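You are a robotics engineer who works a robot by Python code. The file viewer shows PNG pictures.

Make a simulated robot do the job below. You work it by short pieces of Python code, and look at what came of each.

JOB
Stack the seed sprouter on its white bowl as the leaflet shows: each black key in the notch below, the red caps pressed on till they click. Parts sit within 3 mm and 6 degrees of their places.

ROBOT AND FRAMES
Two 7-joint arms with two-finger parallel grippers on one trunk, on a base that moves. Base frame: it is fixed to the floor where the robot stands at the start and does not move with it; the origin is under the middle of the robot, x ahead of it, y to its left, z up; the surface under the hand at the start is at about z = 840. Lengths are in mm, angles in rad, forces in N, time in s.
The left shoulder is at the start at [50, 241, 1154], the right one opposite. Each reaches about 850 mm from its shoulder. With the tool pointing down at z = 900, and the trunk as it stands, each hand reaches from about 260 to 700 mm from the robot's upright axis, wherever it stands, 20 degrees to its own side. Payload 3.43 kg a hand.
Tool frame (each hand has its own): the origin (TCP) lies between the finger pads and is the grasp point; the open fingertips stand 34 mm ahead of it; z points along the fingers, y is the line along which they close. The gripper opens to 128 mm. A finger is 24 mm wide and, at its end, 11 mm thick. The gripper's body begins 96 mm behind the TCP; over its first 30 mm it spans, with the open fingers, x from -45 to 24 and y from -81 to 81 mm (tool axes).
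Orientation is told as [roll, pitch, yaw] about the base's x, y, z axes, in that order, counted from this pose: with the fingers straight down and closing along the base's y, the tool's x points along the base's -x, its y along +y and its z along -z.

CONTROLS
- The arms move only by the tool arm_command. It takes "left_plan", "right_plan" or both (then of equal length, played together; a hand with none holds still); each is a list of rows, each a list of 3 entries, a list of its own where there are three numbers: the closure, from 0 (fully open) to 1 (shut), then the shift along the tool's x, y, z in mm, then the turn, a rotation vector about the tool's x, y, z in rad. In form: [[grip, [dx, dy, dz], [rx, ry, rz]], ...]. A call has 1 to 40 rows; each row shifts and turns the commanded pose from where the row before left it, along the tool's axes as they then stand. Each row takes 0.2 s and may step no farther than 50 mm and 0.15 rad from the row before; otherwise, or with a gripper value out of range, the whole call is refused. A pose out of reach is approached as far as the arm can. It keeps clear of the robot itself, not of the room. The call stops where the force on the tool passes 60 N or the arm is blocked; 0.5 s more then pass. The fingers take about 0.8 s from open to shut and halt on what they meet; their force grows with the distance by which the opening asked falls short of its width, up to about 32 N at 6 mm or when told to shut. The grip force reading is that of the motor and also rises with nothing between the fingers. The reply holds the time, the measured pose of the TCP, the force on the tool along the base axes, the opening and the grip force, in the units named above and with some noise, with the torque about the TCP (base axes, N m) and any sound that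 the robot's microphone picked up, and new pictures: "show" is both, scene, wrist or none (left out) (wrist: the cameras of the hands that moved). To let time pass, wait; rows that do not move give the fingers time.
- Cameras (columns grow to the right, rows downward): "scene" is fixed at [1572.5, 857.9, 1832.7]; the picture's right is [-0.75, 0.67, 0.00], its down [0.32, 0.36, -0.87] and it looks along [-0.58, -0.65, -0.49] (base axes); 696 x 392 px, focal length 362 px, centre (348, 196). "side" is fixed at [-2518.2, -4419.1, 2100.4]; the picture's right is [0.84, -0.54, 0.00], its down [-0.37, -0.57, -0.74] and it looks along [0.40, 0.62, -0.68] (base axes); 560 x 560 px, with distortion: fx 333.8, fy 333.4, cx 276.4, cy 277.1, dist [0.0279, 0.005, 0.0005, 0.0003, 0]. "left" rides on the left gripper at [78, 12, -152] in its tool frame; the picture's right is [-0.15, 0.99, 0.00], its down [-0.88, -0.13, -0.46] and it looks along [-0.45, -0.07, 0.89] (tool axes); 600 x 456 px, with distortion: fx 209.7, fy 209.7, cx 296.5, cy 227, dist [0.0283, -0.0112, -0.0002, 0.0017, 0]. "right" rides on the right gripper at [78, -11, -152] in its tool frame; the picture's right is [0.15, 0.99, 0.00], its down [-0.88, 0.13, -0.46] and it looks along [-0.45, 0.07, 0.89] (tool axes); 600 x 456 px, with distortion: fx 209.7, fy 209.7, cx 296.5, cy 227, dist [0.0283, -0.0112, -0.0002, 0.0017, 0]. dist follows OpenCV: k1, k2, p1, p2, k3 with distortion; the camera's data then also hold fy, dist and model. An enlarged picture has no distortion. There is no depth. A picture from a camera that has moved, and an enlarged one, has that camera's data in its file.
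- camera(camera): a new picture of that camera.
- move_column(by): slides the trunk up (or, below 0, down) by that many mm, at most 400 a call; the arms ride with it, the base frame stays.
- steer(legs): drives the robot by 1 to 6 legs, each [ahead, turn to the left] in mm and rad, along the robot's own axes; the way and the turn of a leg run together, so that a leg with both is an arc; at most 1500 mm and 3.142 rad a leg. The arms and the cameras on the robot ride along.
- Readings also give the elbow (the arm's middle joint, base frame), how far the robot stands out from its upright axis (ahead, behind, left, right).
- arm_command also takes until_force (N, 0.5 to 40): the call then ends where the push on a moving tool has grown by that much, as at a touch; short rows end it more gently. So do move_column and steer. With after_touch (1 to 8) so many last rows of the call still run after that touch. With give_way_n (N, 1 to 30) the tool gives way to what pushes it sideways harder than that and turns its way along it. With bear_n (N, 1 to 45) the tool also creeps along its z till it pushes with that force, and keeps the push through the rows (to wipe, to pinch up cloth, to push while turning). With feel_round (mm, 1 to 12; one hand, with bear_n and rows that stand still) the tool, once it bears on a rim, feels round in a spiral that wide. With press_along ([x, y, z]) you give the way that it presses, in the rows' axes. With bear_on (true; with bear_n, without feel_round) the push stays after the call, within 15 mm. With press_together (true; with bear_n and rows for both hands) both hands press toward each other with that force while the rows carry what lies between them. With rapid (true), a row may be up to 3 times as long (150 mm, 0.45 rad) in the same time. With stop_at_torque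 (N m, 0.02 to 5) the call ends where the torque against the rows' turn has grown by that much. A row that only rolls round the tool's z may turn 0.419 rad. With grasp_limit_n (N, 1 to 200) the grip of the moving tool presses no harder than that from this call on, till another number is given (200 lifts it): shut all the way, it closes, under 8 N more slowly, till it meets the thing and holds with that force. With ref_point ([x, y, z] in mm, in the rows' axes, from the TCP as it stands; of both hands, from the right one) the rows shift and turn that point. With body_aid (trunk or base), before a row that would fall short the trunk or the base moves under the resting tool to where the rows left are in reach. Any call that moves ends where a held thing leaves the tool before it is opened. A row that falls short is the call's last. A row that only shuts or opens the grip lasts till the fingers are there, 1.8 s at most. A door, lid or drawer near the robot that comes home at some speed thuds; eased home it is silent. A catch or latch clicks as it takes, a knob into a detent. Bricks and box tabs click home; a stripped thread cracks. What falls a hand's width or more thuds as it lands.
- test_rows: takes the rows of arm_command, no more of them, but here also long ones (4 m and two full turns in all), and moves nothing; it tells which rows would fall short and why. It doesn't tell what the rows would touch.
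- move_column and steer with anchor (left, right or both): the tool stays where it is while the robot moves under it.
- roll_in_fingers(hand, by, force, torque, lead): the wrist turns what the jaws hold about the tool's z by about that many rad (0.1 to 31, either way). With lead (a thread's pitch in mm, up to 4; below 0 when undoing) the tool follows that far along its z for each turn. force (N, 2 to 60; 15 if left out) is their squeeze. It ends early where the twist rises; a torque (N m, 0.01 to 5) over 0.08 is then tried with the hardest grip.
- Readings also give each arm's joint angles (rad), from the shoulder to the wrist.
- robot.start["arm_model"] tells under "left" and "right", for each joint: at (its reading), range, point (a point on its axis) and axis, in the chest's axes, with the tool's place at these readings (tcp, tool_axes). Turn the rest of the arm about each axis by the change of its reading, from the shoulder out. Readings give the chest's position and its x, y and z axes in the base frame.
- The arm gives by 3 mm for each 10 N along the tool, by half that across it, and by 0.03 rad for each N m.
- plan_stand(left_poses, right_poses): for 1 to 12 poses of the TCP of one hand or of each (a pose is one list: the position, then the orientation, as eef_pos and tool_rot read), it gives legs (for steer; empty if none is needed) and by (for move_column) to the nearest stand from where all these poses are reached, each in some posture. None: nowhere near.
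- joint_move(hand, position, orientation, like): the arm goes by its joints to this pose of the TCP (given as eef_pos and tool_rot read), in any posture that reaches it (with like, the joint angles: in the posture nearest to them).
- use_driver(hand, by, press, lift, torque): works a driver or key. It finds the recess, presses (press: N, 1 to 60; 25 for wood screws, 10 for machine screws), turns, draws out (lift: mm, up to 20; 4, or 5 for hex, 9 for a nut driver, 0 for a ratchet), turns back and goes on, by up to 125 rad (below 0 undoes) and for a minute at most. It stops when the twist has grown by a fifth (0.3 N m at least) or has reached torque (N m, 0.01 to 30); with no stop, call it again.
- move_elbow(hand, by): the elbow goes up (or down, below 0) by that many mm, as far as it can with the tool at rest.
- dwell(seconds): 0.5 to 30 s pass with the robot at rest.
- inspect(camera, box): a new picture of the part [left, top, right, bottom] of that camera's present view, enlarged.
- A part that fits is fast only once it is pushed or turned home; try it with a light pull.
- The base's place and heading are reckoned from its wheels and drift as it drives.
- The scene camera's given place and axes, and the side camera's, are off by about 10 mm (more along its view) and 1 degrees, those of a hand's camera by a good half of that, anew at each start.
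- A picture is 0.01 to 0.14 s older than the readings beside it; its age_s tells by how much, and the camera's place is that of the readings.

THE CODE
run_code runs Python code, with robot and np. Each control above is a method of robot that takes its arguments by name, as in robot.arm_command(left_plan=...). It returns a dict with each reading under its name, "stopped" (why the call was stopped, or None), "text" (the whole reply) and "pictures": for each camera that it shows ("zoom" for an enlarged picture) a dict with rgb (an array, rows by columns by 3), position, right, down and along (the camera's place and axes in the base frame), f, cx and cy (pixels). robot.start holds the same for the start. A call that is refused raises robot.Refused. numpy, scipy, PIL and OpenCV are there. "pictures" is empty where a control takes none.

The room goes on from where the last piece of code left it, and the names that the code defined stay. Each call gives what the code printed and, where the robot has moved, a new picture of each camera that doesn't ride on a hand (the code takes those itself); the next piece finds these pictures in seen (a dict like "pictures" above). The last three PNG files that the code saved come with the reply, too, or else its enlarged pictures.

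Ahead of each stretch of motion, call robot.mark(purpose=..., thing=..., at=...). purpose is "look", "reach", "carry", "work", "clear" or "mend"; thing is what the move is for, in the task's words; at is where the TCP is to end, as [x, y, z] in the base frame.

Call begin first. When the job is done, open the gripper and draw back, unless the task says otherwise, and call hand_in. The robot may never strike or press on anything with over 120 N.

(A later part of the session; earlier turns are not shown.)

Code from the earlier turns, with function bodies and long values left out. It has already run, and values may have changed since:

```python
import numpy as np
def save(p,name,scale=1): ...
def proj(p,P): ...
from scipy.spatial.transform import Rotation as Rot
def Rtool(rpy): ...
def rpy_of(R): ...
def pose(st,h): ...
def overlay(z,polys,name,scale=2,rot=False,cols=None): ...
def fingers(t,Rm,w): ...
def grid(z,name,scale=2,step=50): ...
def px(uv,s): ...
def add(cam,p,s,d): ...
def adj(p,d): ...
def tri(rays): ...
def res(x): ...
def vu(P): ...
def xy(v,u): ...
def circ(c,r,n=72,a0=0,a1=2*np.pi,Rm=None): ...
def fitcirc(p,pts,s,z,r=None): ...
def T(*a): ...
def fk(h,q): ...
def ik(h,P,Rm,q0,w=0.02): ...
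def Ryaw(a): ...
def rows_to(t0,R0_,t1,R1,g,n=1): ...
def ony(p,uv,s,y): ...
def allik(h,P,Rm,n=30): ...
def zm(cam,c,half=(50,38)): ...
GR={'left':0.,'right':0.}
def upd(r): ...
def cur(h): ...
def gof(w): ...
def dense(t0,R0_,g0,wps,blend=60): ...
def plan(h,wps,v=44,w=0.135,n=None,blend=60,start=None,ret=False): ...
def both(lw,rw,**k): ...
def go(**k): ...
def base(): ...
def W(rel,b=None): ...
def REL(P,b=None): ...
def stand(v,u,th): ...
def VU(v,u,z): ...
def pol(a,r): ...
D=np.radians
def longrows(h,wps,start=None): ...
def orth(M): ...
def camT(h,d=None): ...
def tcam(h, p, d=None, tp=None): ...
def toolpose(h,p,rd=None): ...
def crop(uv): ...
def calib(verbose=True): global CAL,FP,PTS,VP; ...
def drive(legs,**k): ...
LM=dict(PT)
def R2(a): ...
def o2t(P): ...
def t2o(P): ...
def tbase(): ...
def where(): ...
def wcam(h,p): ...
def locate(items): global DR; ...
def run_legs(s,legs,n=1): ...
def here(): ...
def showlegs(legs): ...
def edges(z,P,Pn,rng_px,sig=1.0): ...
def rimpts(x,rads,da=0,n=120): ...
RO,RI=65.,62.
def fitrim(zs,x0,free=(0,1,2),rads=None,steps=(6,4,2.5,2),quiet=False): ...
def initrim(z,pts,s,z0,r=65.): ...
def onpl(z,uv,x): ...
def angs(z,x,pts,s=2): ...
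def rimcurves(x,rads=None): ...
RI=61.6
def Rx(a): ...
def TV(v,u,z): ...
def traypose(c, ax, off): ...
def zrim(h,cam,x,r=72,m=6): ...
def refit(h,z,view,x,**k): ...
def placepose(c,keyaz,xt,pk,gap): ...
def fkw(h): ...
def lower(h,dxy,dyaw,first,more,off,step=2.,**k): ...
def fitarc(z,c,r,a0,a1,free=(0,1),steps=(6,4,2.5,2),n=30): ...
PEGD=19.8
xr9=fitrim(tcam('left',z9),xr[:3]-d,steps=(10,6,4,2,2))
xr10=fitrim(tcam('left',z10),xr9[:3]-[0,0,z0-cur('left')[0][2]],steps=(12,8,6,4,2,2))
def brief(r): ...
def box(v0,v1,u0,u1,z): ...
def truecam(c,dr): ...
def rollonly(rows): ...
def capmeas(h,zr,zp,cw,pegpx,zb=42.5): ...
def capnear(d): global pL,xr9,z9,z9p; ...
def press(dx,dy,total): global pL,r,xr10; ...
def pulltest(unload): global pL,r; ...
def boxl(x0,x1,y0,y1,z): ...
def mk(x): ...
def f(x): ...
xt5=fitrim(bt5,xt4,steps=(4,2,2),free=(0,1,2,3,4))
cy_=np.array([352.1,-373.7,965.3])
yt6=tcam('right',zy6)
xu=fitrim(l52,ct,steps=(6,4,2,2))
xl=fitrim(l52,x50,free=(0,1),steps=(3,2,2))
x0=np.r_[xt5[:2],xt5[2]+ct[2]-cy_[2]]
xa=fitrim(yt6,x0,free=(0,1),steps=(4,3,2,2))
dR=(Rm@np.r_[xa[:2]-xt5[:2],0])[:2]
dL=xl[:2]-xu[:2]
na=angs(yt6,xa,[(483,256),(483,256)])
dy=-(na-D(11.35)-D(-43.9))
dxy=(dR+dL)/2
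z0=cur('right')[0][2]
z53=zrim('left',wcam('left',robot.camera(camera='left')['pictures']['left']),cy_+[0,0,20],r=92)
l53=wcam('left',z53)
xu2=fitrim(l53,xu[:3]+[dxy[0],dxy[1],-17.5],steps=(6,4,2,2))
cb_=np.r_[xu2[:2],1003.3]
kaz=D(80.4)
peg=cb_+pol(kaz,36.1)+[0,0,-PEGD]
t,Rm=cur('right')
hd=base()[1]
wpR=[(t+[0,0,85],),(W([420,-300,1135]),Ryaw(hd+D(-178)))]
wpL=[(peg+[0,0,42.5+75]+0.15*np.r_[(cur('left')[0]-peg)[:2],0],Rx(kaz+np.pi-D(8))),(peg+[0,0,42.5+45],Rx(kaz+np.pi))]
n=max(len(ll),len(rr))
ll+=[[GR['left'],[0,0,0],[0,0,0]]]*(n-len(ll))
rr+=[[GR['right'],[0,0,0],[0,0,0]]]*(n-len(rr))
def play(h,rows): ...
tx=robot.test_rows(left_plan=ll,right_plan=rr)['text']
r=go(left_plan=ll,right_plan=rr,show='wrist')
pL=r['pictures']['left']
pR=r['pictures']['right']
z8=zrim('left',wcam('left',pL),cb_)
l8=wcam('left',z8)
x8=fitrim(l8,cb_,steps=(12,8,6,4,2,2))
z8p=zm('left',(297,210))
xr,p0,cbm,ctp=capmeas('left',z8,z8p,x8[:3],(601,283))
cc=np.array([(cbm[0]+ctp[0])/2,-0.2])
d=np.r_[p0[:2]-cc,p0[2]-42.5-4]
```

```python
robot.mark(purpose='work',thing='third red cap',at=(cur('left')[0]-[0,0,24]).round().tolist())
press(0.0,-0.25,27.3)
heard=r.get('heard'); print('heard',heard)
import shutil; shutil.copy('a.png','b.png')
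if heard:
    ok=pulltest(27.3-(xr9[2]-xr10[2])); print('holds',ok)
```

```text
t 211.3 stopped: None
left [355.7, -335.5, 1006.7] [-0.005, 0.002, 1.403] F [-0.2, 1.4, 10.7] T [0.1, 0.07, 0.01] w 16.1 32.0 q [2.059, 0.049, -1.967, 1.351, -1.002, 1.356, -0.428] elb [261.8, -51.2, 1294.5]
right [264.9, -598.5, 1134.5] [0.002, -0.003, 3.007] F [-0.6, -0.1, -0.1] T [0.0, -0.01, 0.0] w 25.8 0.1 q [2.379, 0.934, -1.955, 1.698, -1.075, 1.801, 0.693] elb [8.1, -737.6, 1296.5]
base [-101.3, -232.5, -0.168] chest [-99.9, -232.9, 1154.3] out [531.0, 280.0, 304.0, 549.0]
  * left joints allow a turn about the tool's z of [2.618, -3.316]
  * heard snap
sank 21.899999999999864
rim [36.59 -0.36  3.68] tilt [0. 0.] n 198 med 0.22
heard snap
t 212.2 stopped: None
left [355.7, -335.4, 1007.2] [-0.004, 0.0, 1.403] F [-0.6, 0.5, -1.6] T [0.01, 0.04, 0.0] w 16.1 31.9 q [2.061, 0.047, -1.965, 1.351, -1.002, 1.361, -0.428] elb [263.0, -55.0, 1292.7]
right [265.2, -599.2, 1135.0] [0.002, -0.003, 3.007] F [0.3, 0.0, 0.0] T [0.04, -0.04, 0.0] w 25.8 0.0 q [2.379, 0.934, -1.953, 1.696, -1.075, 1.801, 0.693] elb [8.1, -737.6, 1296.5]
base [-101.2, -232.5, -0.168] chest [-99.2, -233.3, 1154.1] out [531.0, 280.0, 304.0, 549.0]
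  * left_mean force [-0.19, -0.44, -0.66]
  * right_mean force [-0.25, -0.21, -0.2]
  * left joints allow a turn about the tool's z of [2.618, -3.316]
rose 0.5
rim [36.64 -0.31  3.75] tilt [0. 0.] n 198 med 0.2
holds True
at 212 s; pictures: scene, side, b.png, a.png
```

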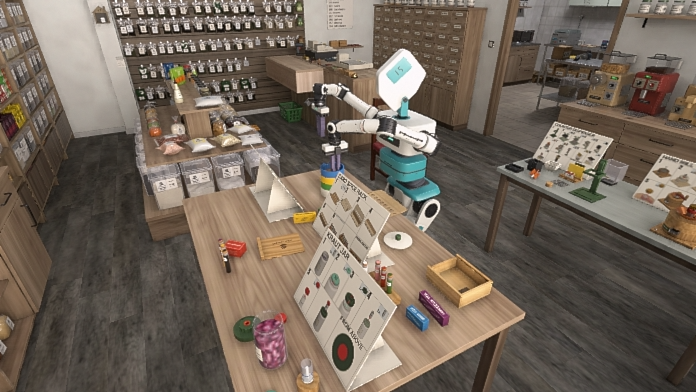

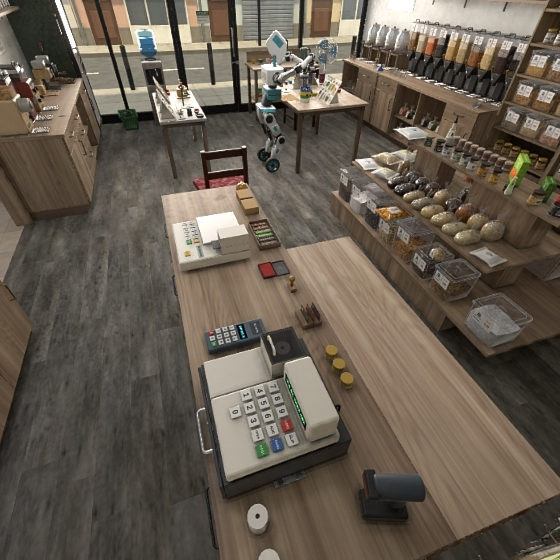

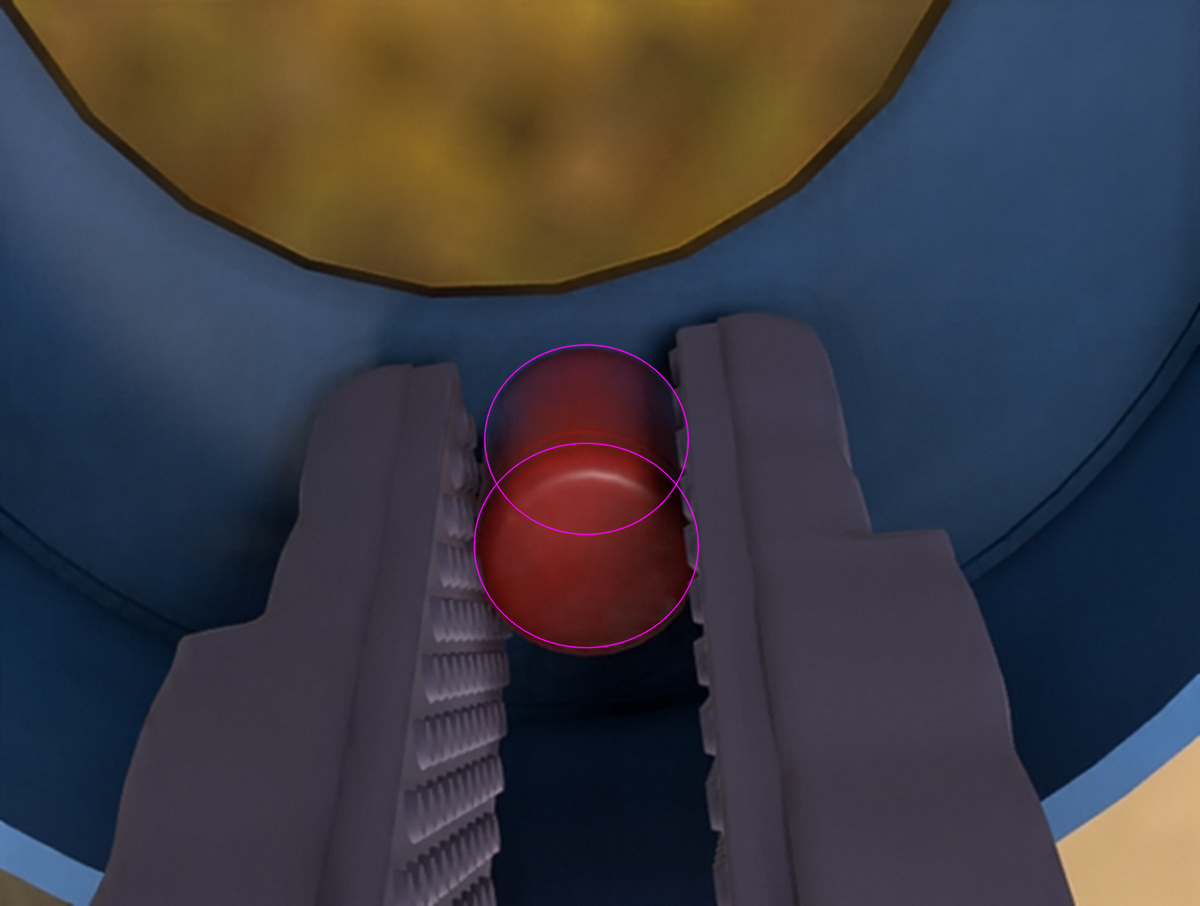

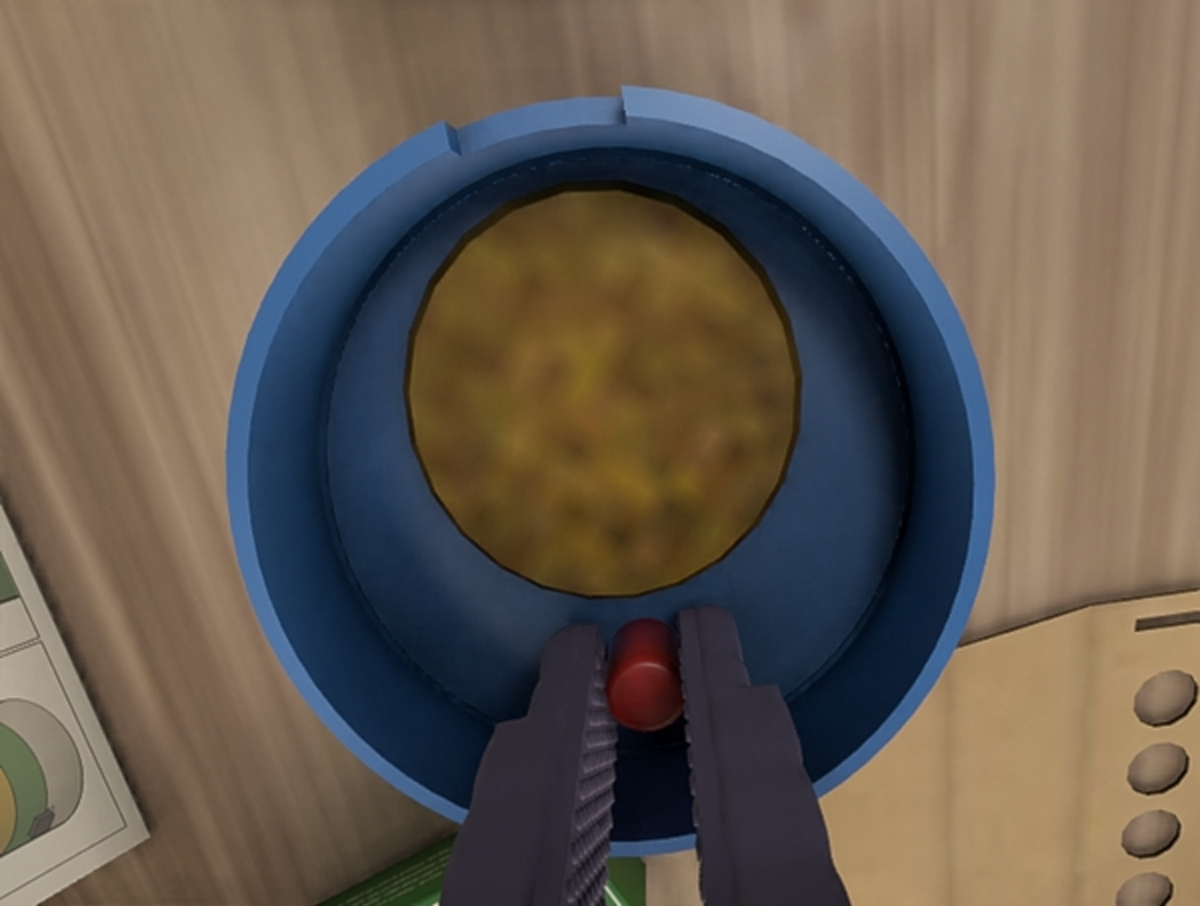

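```python
robot.mark(purpose='clear',thing='third red cap',at=(cur('left')[0]+[0,0,75]).round().tolist())
r=go(left_plan=[[1.0,[0,0,1.5],[0,0,0]],[1.0,[0,0,0.8],[0,0,0]],[1.0,[0,0,0],[0,0,0]],[gof(25),[0,0,0],[0,0,0]]])
t,Rm=cur('left'); hd=base()[1]
KN=t2o(LM['knob'])
robot.mark(purpose='reach',thing='lid',at=(KN+[0,0,16]).round().tolist())
wp=[(t+[0,0,80],),(TV(150,560,1085),Ryaw(hd+D(65)),gof(48)),(TV(150,860,1010),Ryaw(hd+D(48))),(KN+[0,0,80],Ryaw(hd+D(45)))]
rows=plan('left',wp,blend=35)
tx=robot.test_rows(left_plan=rows+[[rows[-1][0],[0,0,65],[0,0,0]]])['text']; print(tx); assert 'every row' in tx
r=go(left_plan=rows,show='wrist'); pL=r['pictures']['left']; save(pL,'a.png',2)
zl1=zrim('left',wcam('left',pL),KN-[0,0,23]); grid(zl1,'b.png')
pR=robot.camera(camera='right')['pictures']['right']; cr=wcam('right',pR)
z60=zrim('right',cr,cb_-[0,0,25],r=95); r60=wcam('right',z60)
x60=fitrim(r60,initrim(cr,[(155,74),(78,160),(140,290),(240,332),(305,300),(240,110)],2,1003),steps=(6,4,2,2)); overlay(r60,[circ(x60[:3],65)],'c.png');
```

```text
t 213.6 stopped: None
left [356.6, -334.8, 1005.5] [-0.004, 0.002, 1.403] F [-0.1, -0.4, -0.1] T [-0.01, 0.02, -0.01] w 25.0 0.0 q [2.058, 0.049, -1.967, 1.353, -1.004, 1.356, -0.426] elb [266.0, -54.9, 1293.7]
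right [265.2, -599.1, 1134.9] [0.002, -0.003, 3.007] F [0.2, -0.6, 0.6] T [0.02, 0.01, 0.01] w 25.8 0.1 q [2.379, 0.934, -1.953, 1.698, -1.075, 1.801, 0.693] elb [8.1, -737.6, 1296.5]
base [-101.3, -232.5, -0.168] chest [-99.3, -233.2, 1154.1] out [531.0, 280.0, 304.0, 549.0]
  * left_mean force [0.23, 0.18, 0.89]
  * right_mean force [-0.1, 0.28, -0.24]
  * left joints allow a turn about the tool's z of [2.618, -3.316]
every row is in reach
t 217.6 stopped: None
left [389.0, 182.9, 954.2] [0.007, 0.002, 0.62] F [0.3, 0.0, 0.2] T [-0.02, 0.02, 0.0] w 47.9 0.0 q [2.131, 1.389, -2.11, 1.653, -1.475, 1.585, -2.112] elb [109.7, 280.9, 1185.9]
right [265.2, -599.1, 1134.9] [0.002, -0.003, 3.007] F [0.1, 0.5, 0.4] T [0.01, 0.0, 0.04] w 25.8 0.1 q [2.379, 0.934, -1.955, 1.7, -1.077, 1.799, 0.693] elb [12.3, -739.4, 1294.7]
base [-101.3, -232.5, -0.168] chest [-99.3, -233.3, 1154.8] out [521.0, 280.0, 600.0, 549.0]
  * left joints allow a turn about the tool's z of [0.873, -5.061]
rim [ 351.27 -370.77 1001.62] tilt [0. 0.] n 226 med 0.32
at 218 s; pictures: scene, side, a.png, b.png, c.png
```

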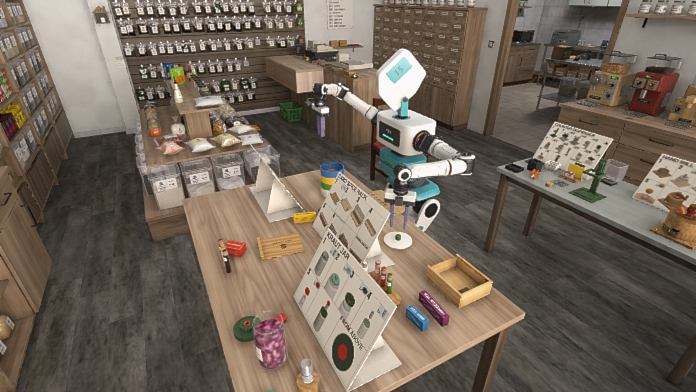

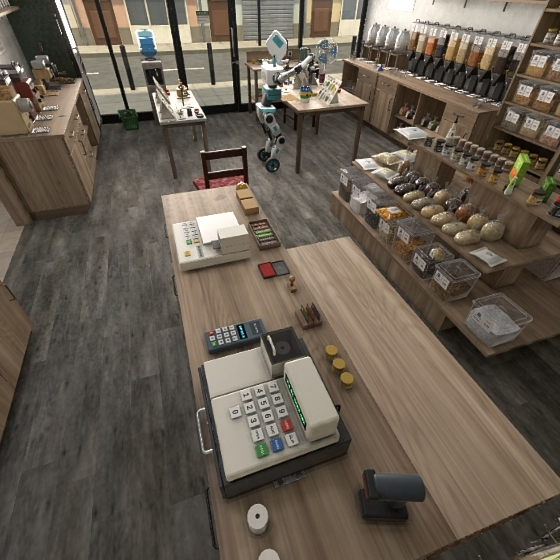

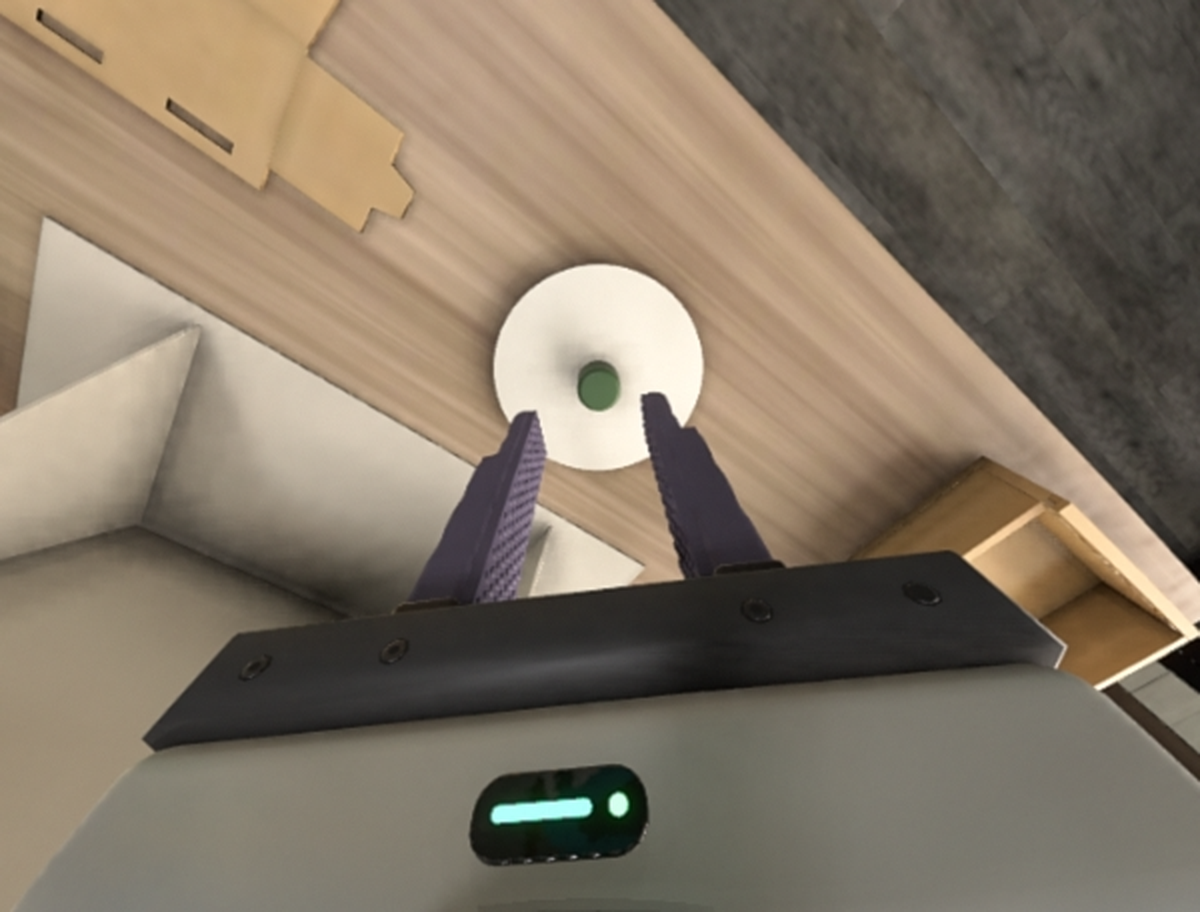

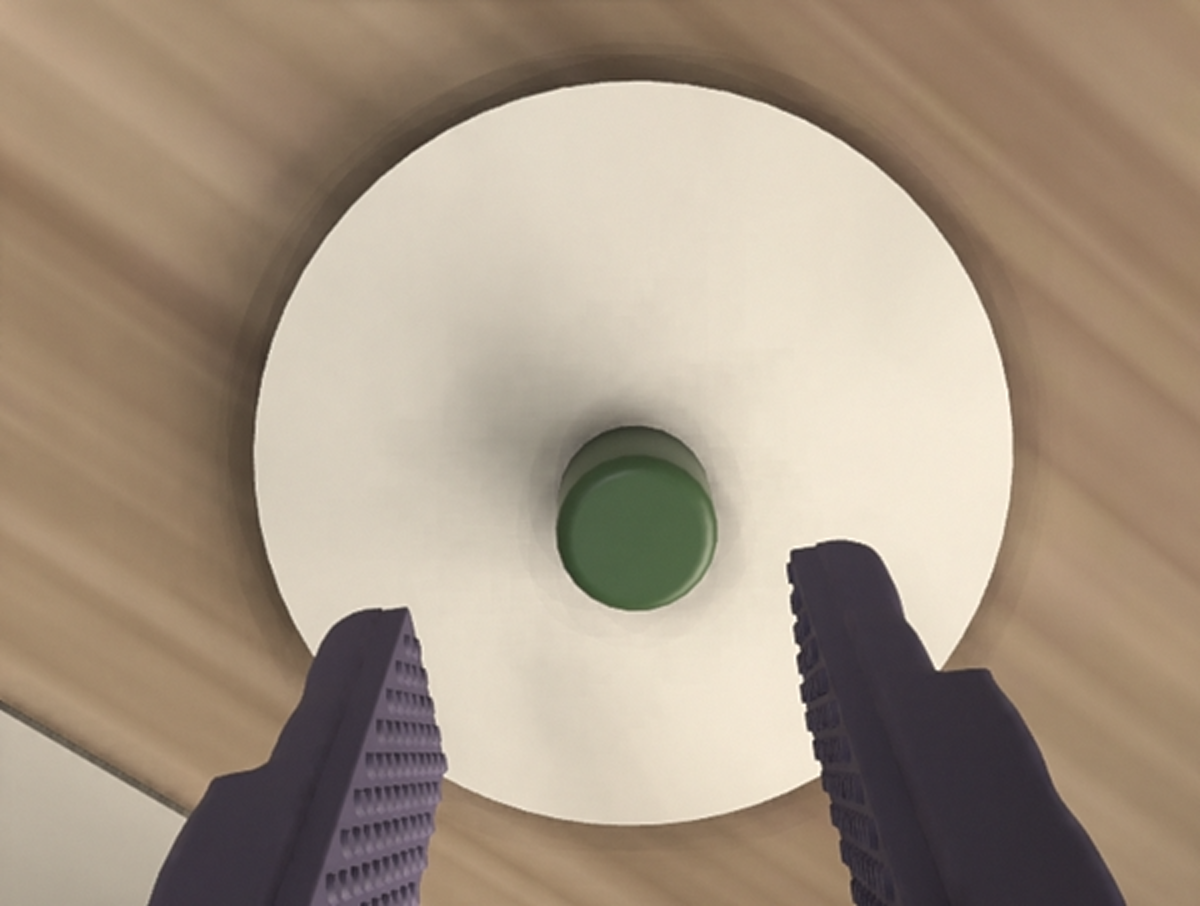

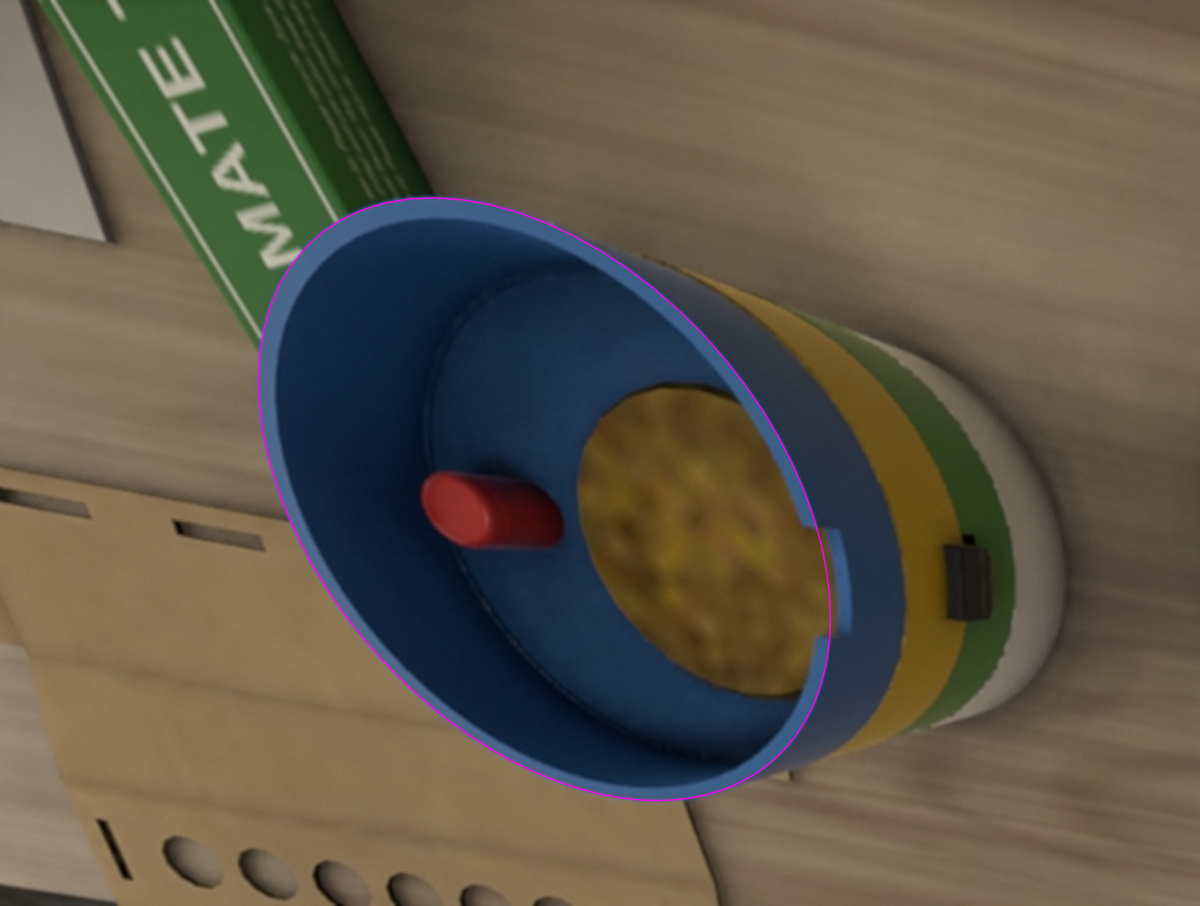

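```python
lt=tcam('left',zl1); t,Rm=toolpose('left',pL,cur('left'))
xl0=fitrim(lt,initrim(lt,[(254,450),(630,80),(1013,450),(630,825),(370,185),(900,187)],2,104),rads=(65,),steps=(4,2,2))
xl0t=fitrim(lt,xl0,rads=(65,),free=(0,1,2,3,4),steps=(2,2))
print('lid top z',(t+Rm@xl0[:3])); kb=fitarc(lt,xl0[:3],12,-60,60,steps=(5,3,2)); kt=fitarc(lt,xl0[:3]-[0,0,21],12,110,250,steps=(5,3,2))
d=xl0[:3]-[0,0,40.5]; print(d); assert np.linalg.norm(d[:2])<7 and 55<d[2]<70
t,Rm=cur('left')
r=go(left_plan=plan('left',[(t+Rm@d,None,gof(36))],v=25)+[[1.0,[0,0,0],[0,0,0]]],show='wrist')
lbox=[205,105,390,290]
zl2=robot.inspect(camera='left',box=lbox)['pictures']['zoom']; lt2=tcam('left',zl2)
xl2=fitrim(lt2,[0,0,40.5],rads=(65,),steps=(10,6,4,2,2)); overlay(lt2,[circ(xl2[:3],65)],'a.png');
```

```text
rim [  1.13   3.89 104.11] tilt [0. 0.] n 108 med 0.12
rim [  1.12   3.98 104.21] tilt [ 0.007 -0.002] n 106 med 0.06
lid top z [385.629 186.098 850.621]
arc [  1.21   3.89 104.11  12.  ] 30 0.36
arc [-0.32  4.13 83.11 12.  ] 30 0.34
[ 1.128  3.886 63.613]
t 219.6 stopped: None
left [386.8, 184.7, 891.1] [0.007, 0.004, 0.62] F [0.3, 0.6, -0.2] T [-0.03, -0.01, 0.0] w 24.3 31.7 q [1.995, 1.4, -2.149, 1.663, -1.515, 1.414, -2.112] elb [107.9, 281.9, 1173.3]
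right [265.2, -599.1, 1134.9] [0.002, -0.003, 3.007] F [-0.1, 0.1, 0.7] T [0.0, 0.01, 0.02] w 25.8 0.2 q [2.379, 0.934, -1.955, 1.7, -1.077, 1.799, 0.693] elb [12.3, -739.4, 1294.7]
base [-101.2, -232.5, -0.168] chest [-99.3, -233.2, 1154.8] out [521.0, 280.0, 601.0, 549.0]
  * left joints allow a turn about the tool's z of [0.873, -5.061]
rim [-0.22 -0.28 40.81] tilt [0. 0.] n 102 med 0.16
at 220 s; pictures: scene, side, a.png
```

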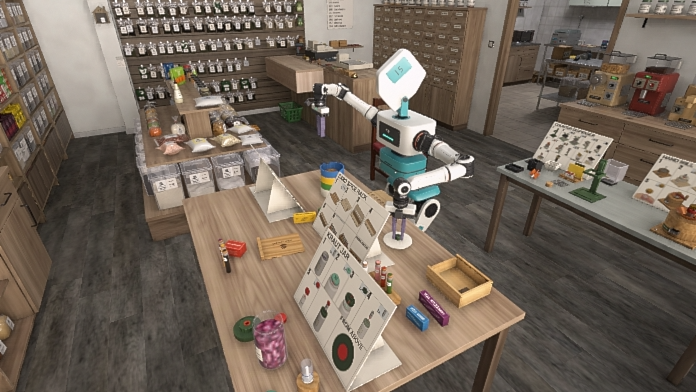

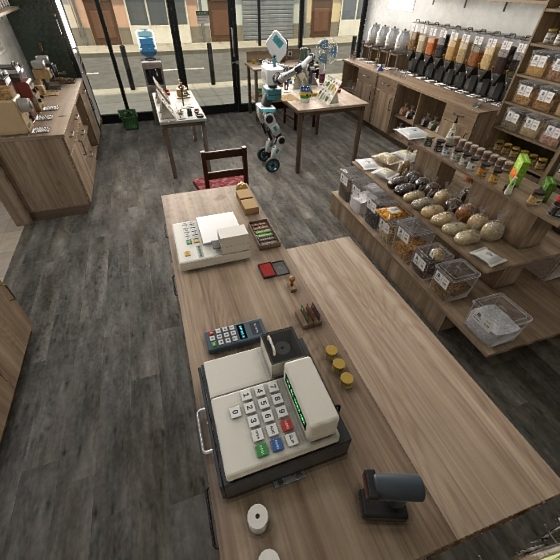

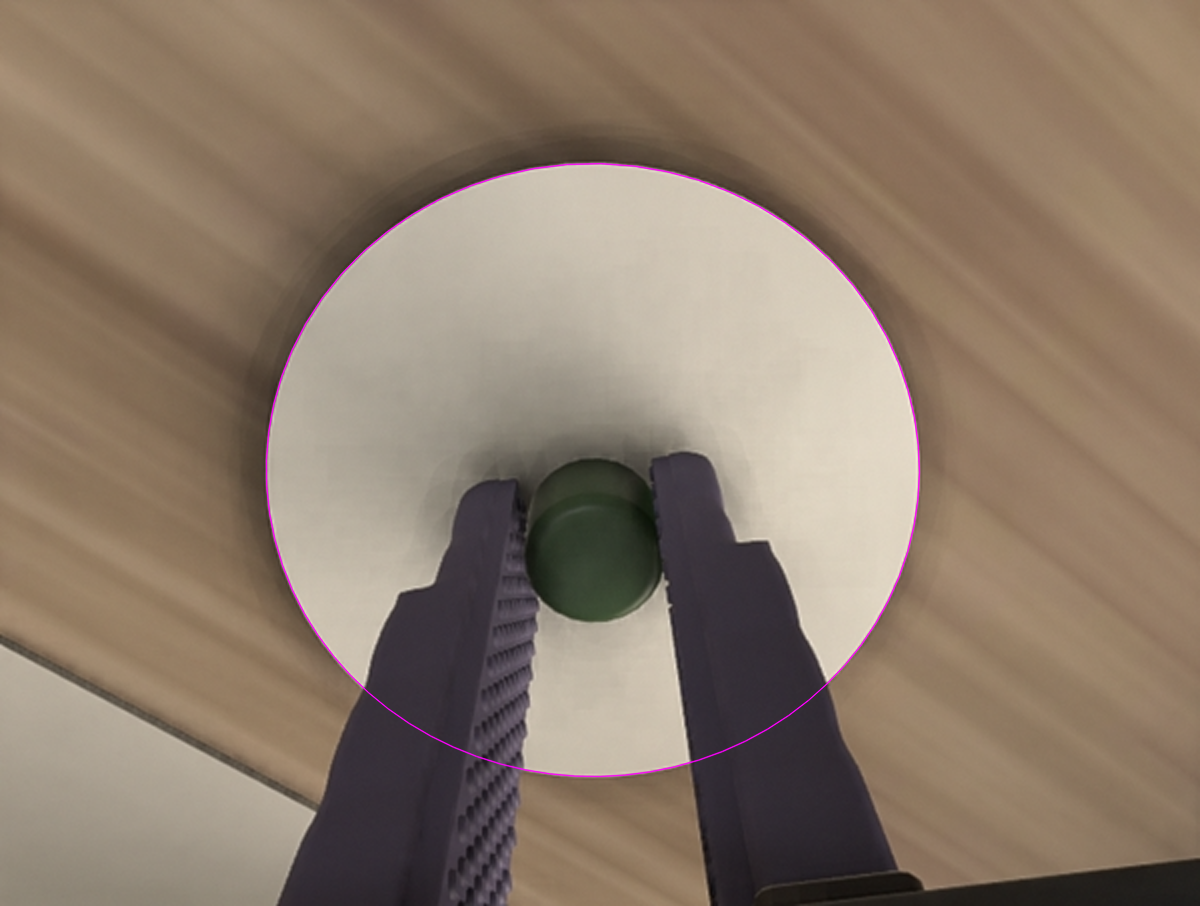

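```python
t,Rm=cur('left'); cb_=np.array([351.8,-372.8,1003.3])
tp=cb_+[0,0,12+11.5]-Rm@xl2[:3]; print(tp)
robot.mark(purpose='carry',thing='lid',at=(tp-[0,0,19]).round().tolist())
wp=[(t+[0,0,70],),(TV(150,560,1100),),(tp+[0,0,35],),(tp,)]
rows=plan('left',wp,blend=40,v=42)
tx=robot.test_rows(left_plan=rows)['text']; print(tx); assert 'every row' in tx
r=go(left_plan=rows,show='wrist'); pL=r['pictures']['left']
zl3=robot.inspect(camera='left',box=lbox)['pictures']['zoom']; lt3=tcam('left',zl3)
xl3=fitrim(lt3,xl2,rads=(65,),steps=(4,2,2)); fitrim(lt3,xl3,rads=(65,),steps=(2,2),free=(0,1,2,3,4)); grid(zl3,'a.png')
pR=robot.camera(camera='right')['pictures']['right']; cr=wcam('right',pR)
z61=zrim('right',cr,cb_+[0,0,10],r=85); r61=wcam('right',z61); t,Rm=toolpose('left',pL,cur('left')); cl_=t+Rm@xl3[:3]; print('lid centre',cl_)
overlay(r61,[circ(x60[:3],65),circ(x60[:3]+[0,0,23.5],65)],'b.png')
zs=robot.inspect(camera='side',box=[290,78,322,108])['pictures']['zoom']; grid(zs,'c.png',1.6)
```

```text
[ 351.758 -372.839 1067.616]
every row is in reach
t 223.9 stopped: None
left [348.6, -372.9, 1067.7] [0.007, 0.004, 0.62] F [-0.5, -0.9, -0.6] T [0.0, -0.02, 0.0] w 24.3 32.3 q [2.053, -0.061, -1.789, 1.127, -1.028, 1.574, -1.215] elb [257.8, -86.7, 1293.4]
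right [265.2, -599.0, 1135.0] [0.002, -0.003, 3.007] F [0.4, 0.5, 0.2] T [0.01, 0.03, 0.02] w 25.8 0.1 q [2.379, 0.934, -1.953, 1.696, -1.075, 1.801, 0.693] elb [11.4, -736.4, 1293.3]
base [-101.3, -232.5, -0.168] chest [-98.3, -232.4, 1156.7] out [530.0, 280.0, 295.0, 549.0]
  * left joints allow a turn about the tool's z of [1.745, -3.491]
rim [-0.26 -0.26 40.8 ] tilt [0. 0.] n 102 med 0.15
rim [-0.27 -0.16 40.96] tilt [ 0.006 -0.004] n 101 med 0.06
lid centre [ 349.723 -372.768 1027.483]
at 224 s; pictures: scene, side, a.png, b.png, c.png
```

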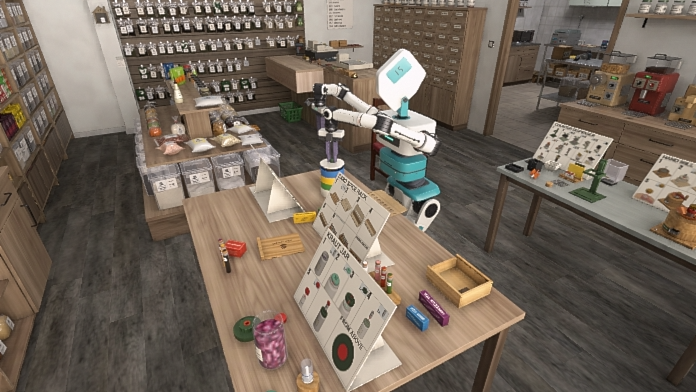

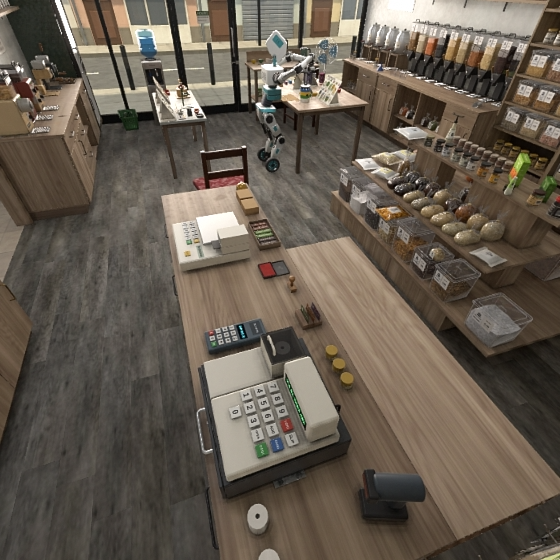

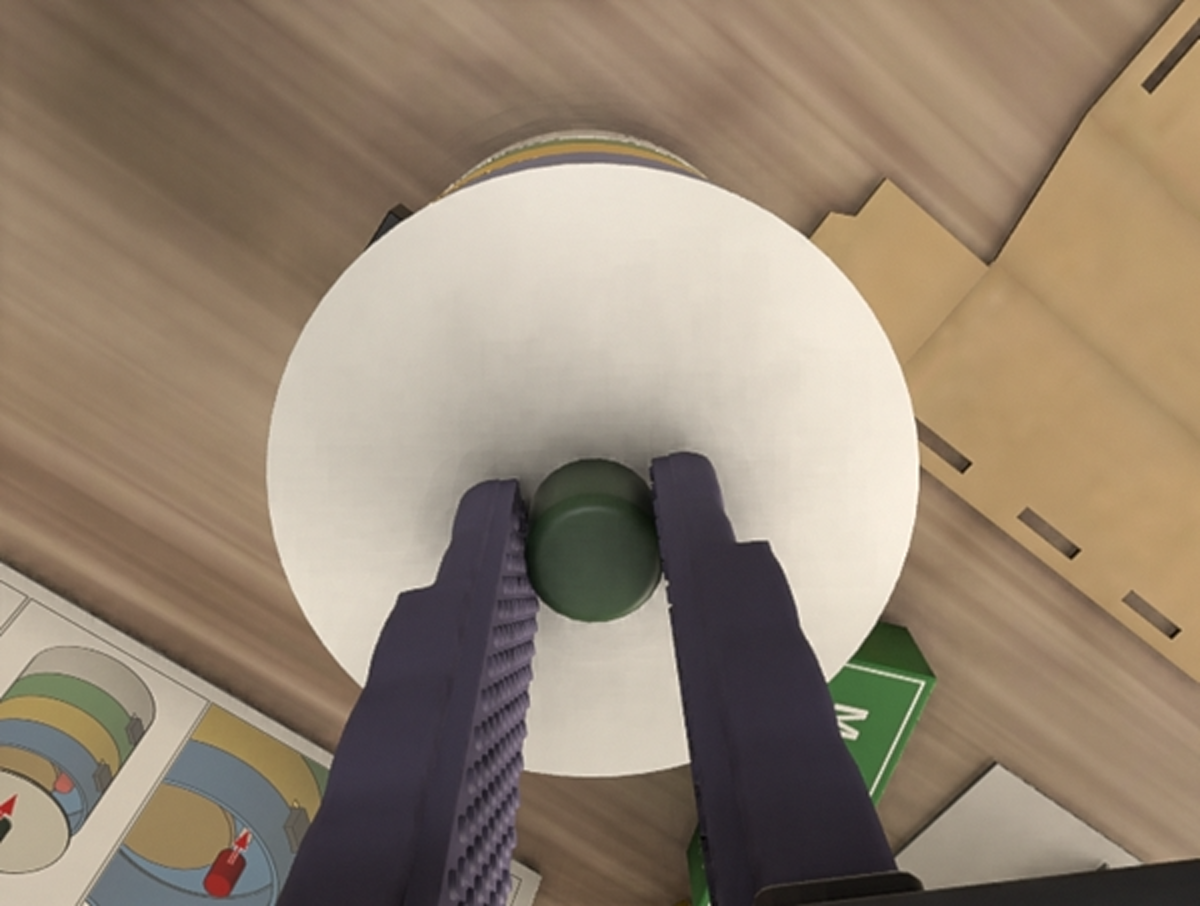

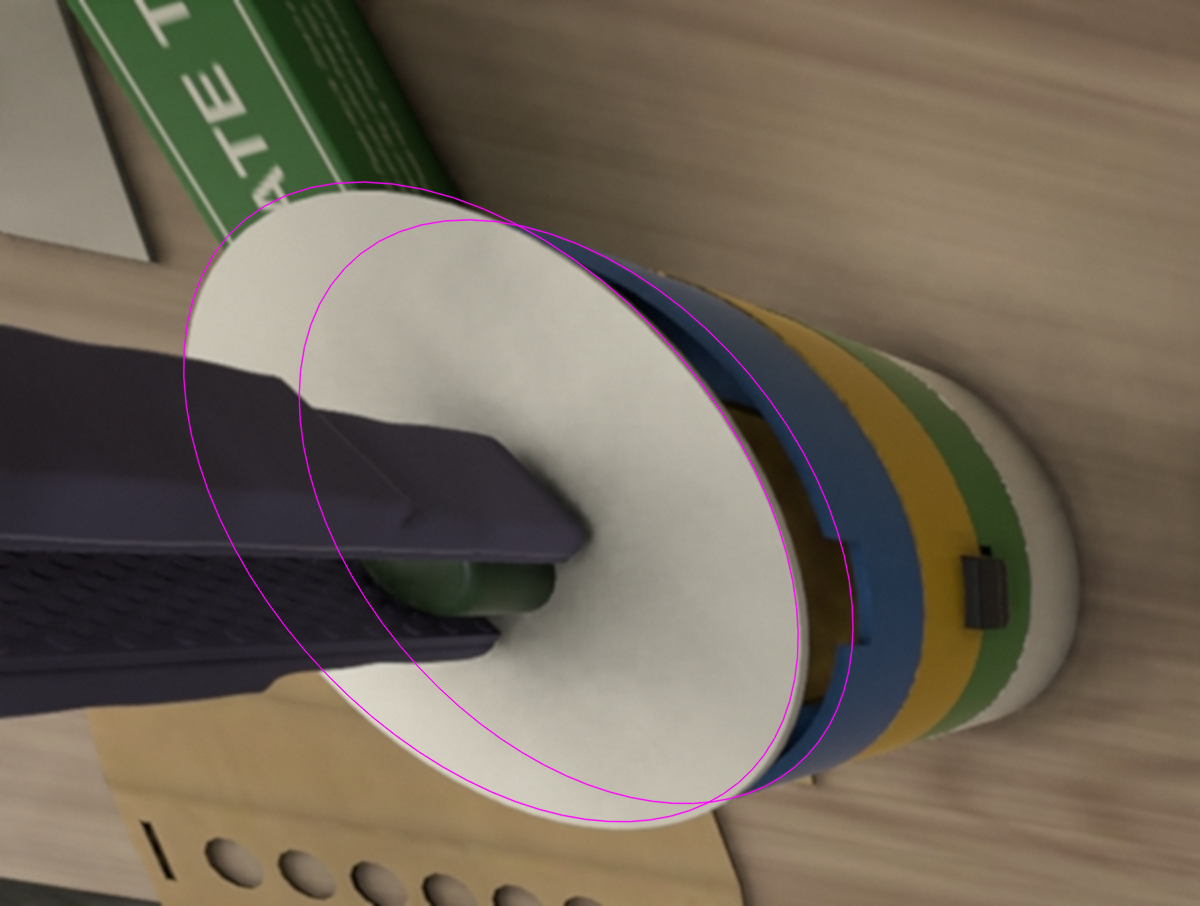

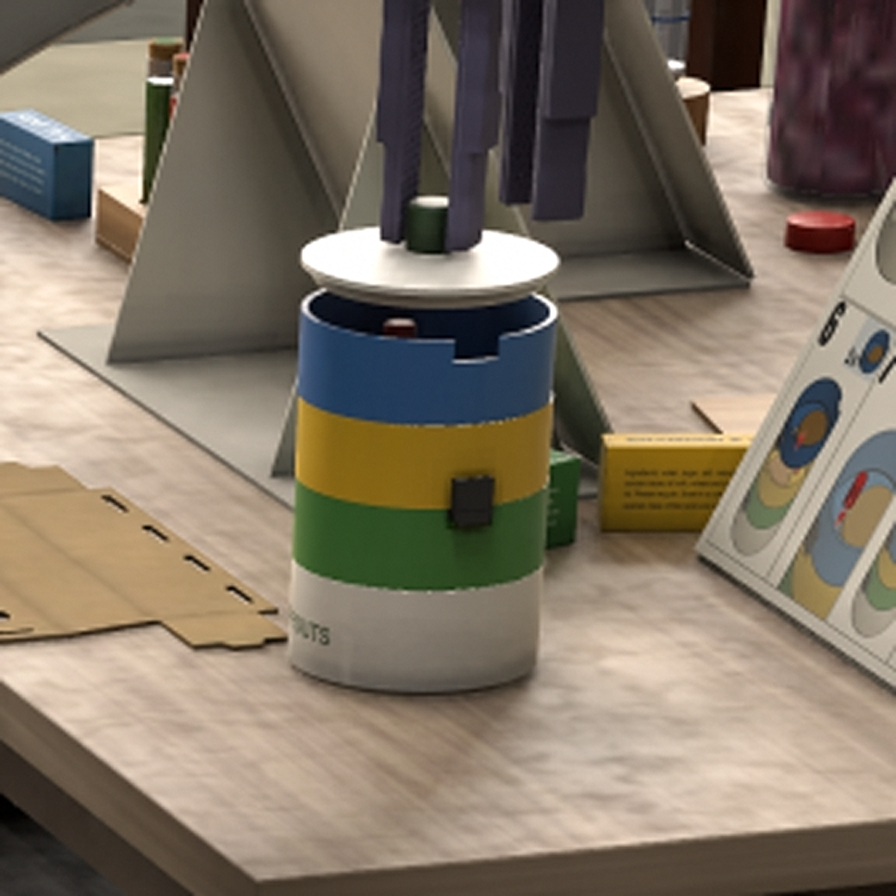

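```python
print(cur('left')); print(x60, cb_, cl_, xl3)
```

```text
(array([ 348.6, -372.9, 1067.7]), array([[-0.814, -0.581, -0.007],
       [-0.581,  0.814,  0.003],
       [ 0.004,  0.007, -1.   ]]))
[ 351.271 -370.769 1001.618    0.       0.   ] [ 351.8 -372.8 1003.3] [ 349.723 -372.768 1027.483] [-0.262 -0.257 40.801  0.     0.   ]
at 224 s; pictures: none, as the robot has not moved
```

```python
pr=robot.camera(camera='right')['pictures']['right']
zz=zrim('right',pr,np.r_[x60[:2],1012],r=80,m=10)
print(RO,RI)
xa=fitrim(zz,x60[:3]+np.array([-1.5,0,23.5]),rads=(65,))
xb=fitrim(zz,x60[:3]+np.array([-1.5,0,23.5]),free=(0,1),rads=(65,))
overlay(zz,[circ(xa[:3],65),circ(x60[:3],RO)],'o1.png',scale=2,cols=[(255,0,255),(0,255,0)])
save(zz,'o2.png',2)
print(pr['position'])
```

```text
65.0 61.6
rim [ 346.2  -372.11 1029.22] tilt [0. 0.] n 70 med 0.45
rim [ 345.93 -369.53 1025.12] tilt [0. 0.] n 62 med 0.43
[ 343.  -597.2 1285.4]
at 224 s; pictures: o1.png, o2.png
```

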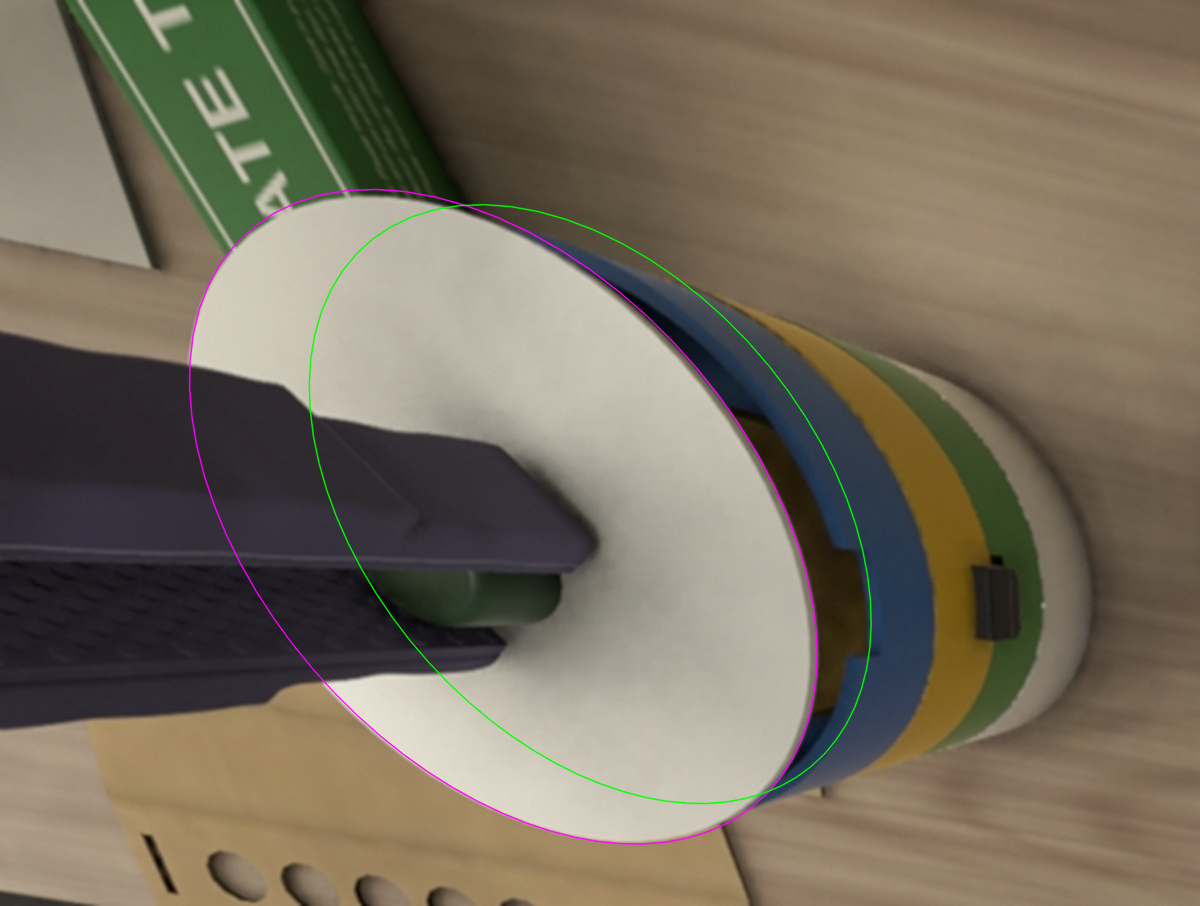

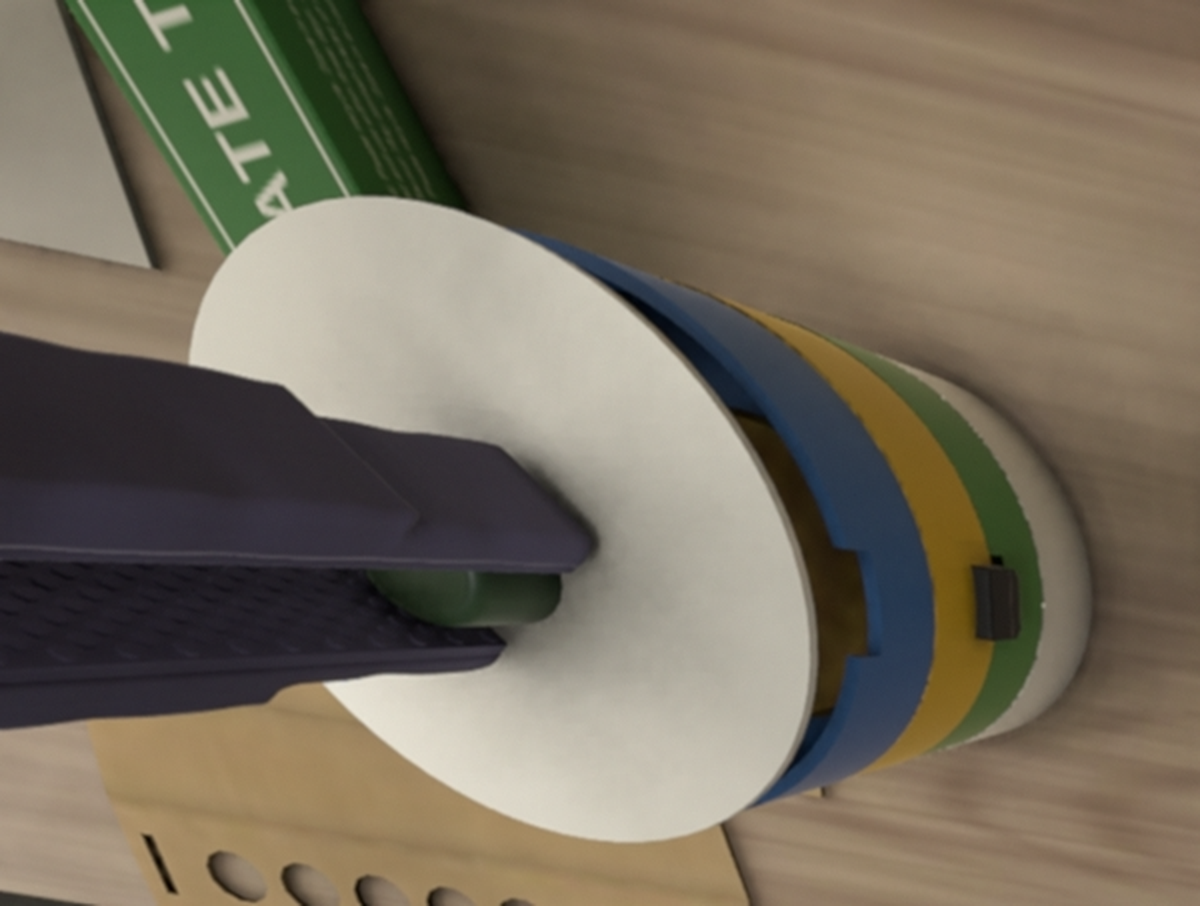

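```python
print(r61['position'],z61['position'],zz['position'])
print(r61['along'],z61['along'],zz['along'])
rz=wcam('right',zz)
print(rz['position'],rz['along'])
xa=fitrim(rz,x60[:3]+np.array([-1.5,0,23.5]),rads=(65,))
xb=fitrim(r61,x60[:3]+np.array([-1.5,0,23.5]),rads=(65,))
overlay(rz,[circ(xa[:3],65),circ(x60[:3],RO),circ(x60[:3],RI)],'o1.png',scale=2,cols=[(255,0,255),(0,255,0),(0,255,255)])
```

```text
[ 346.111 -599.634 1286.551] [ 343.  -597.2 1285.4] [ 343.  -597.2 1285.4]
[-0.461 -0.008 -0.887] [-0.46  -0.006 -0.888] [-0.46  -0.006 -0.888]
[ 346.111 -599.634 1286.551] [-0.461 -0.008 -0.887]
rim [ 349.58 -372.1  1026.63] tilt [0. 0.] n 95 med 0.14
rim [ 349.6  -372.11 1026.64] tilt [0. 0.] n 93 med 0.16
at 224 s; pictures: o1.png
```

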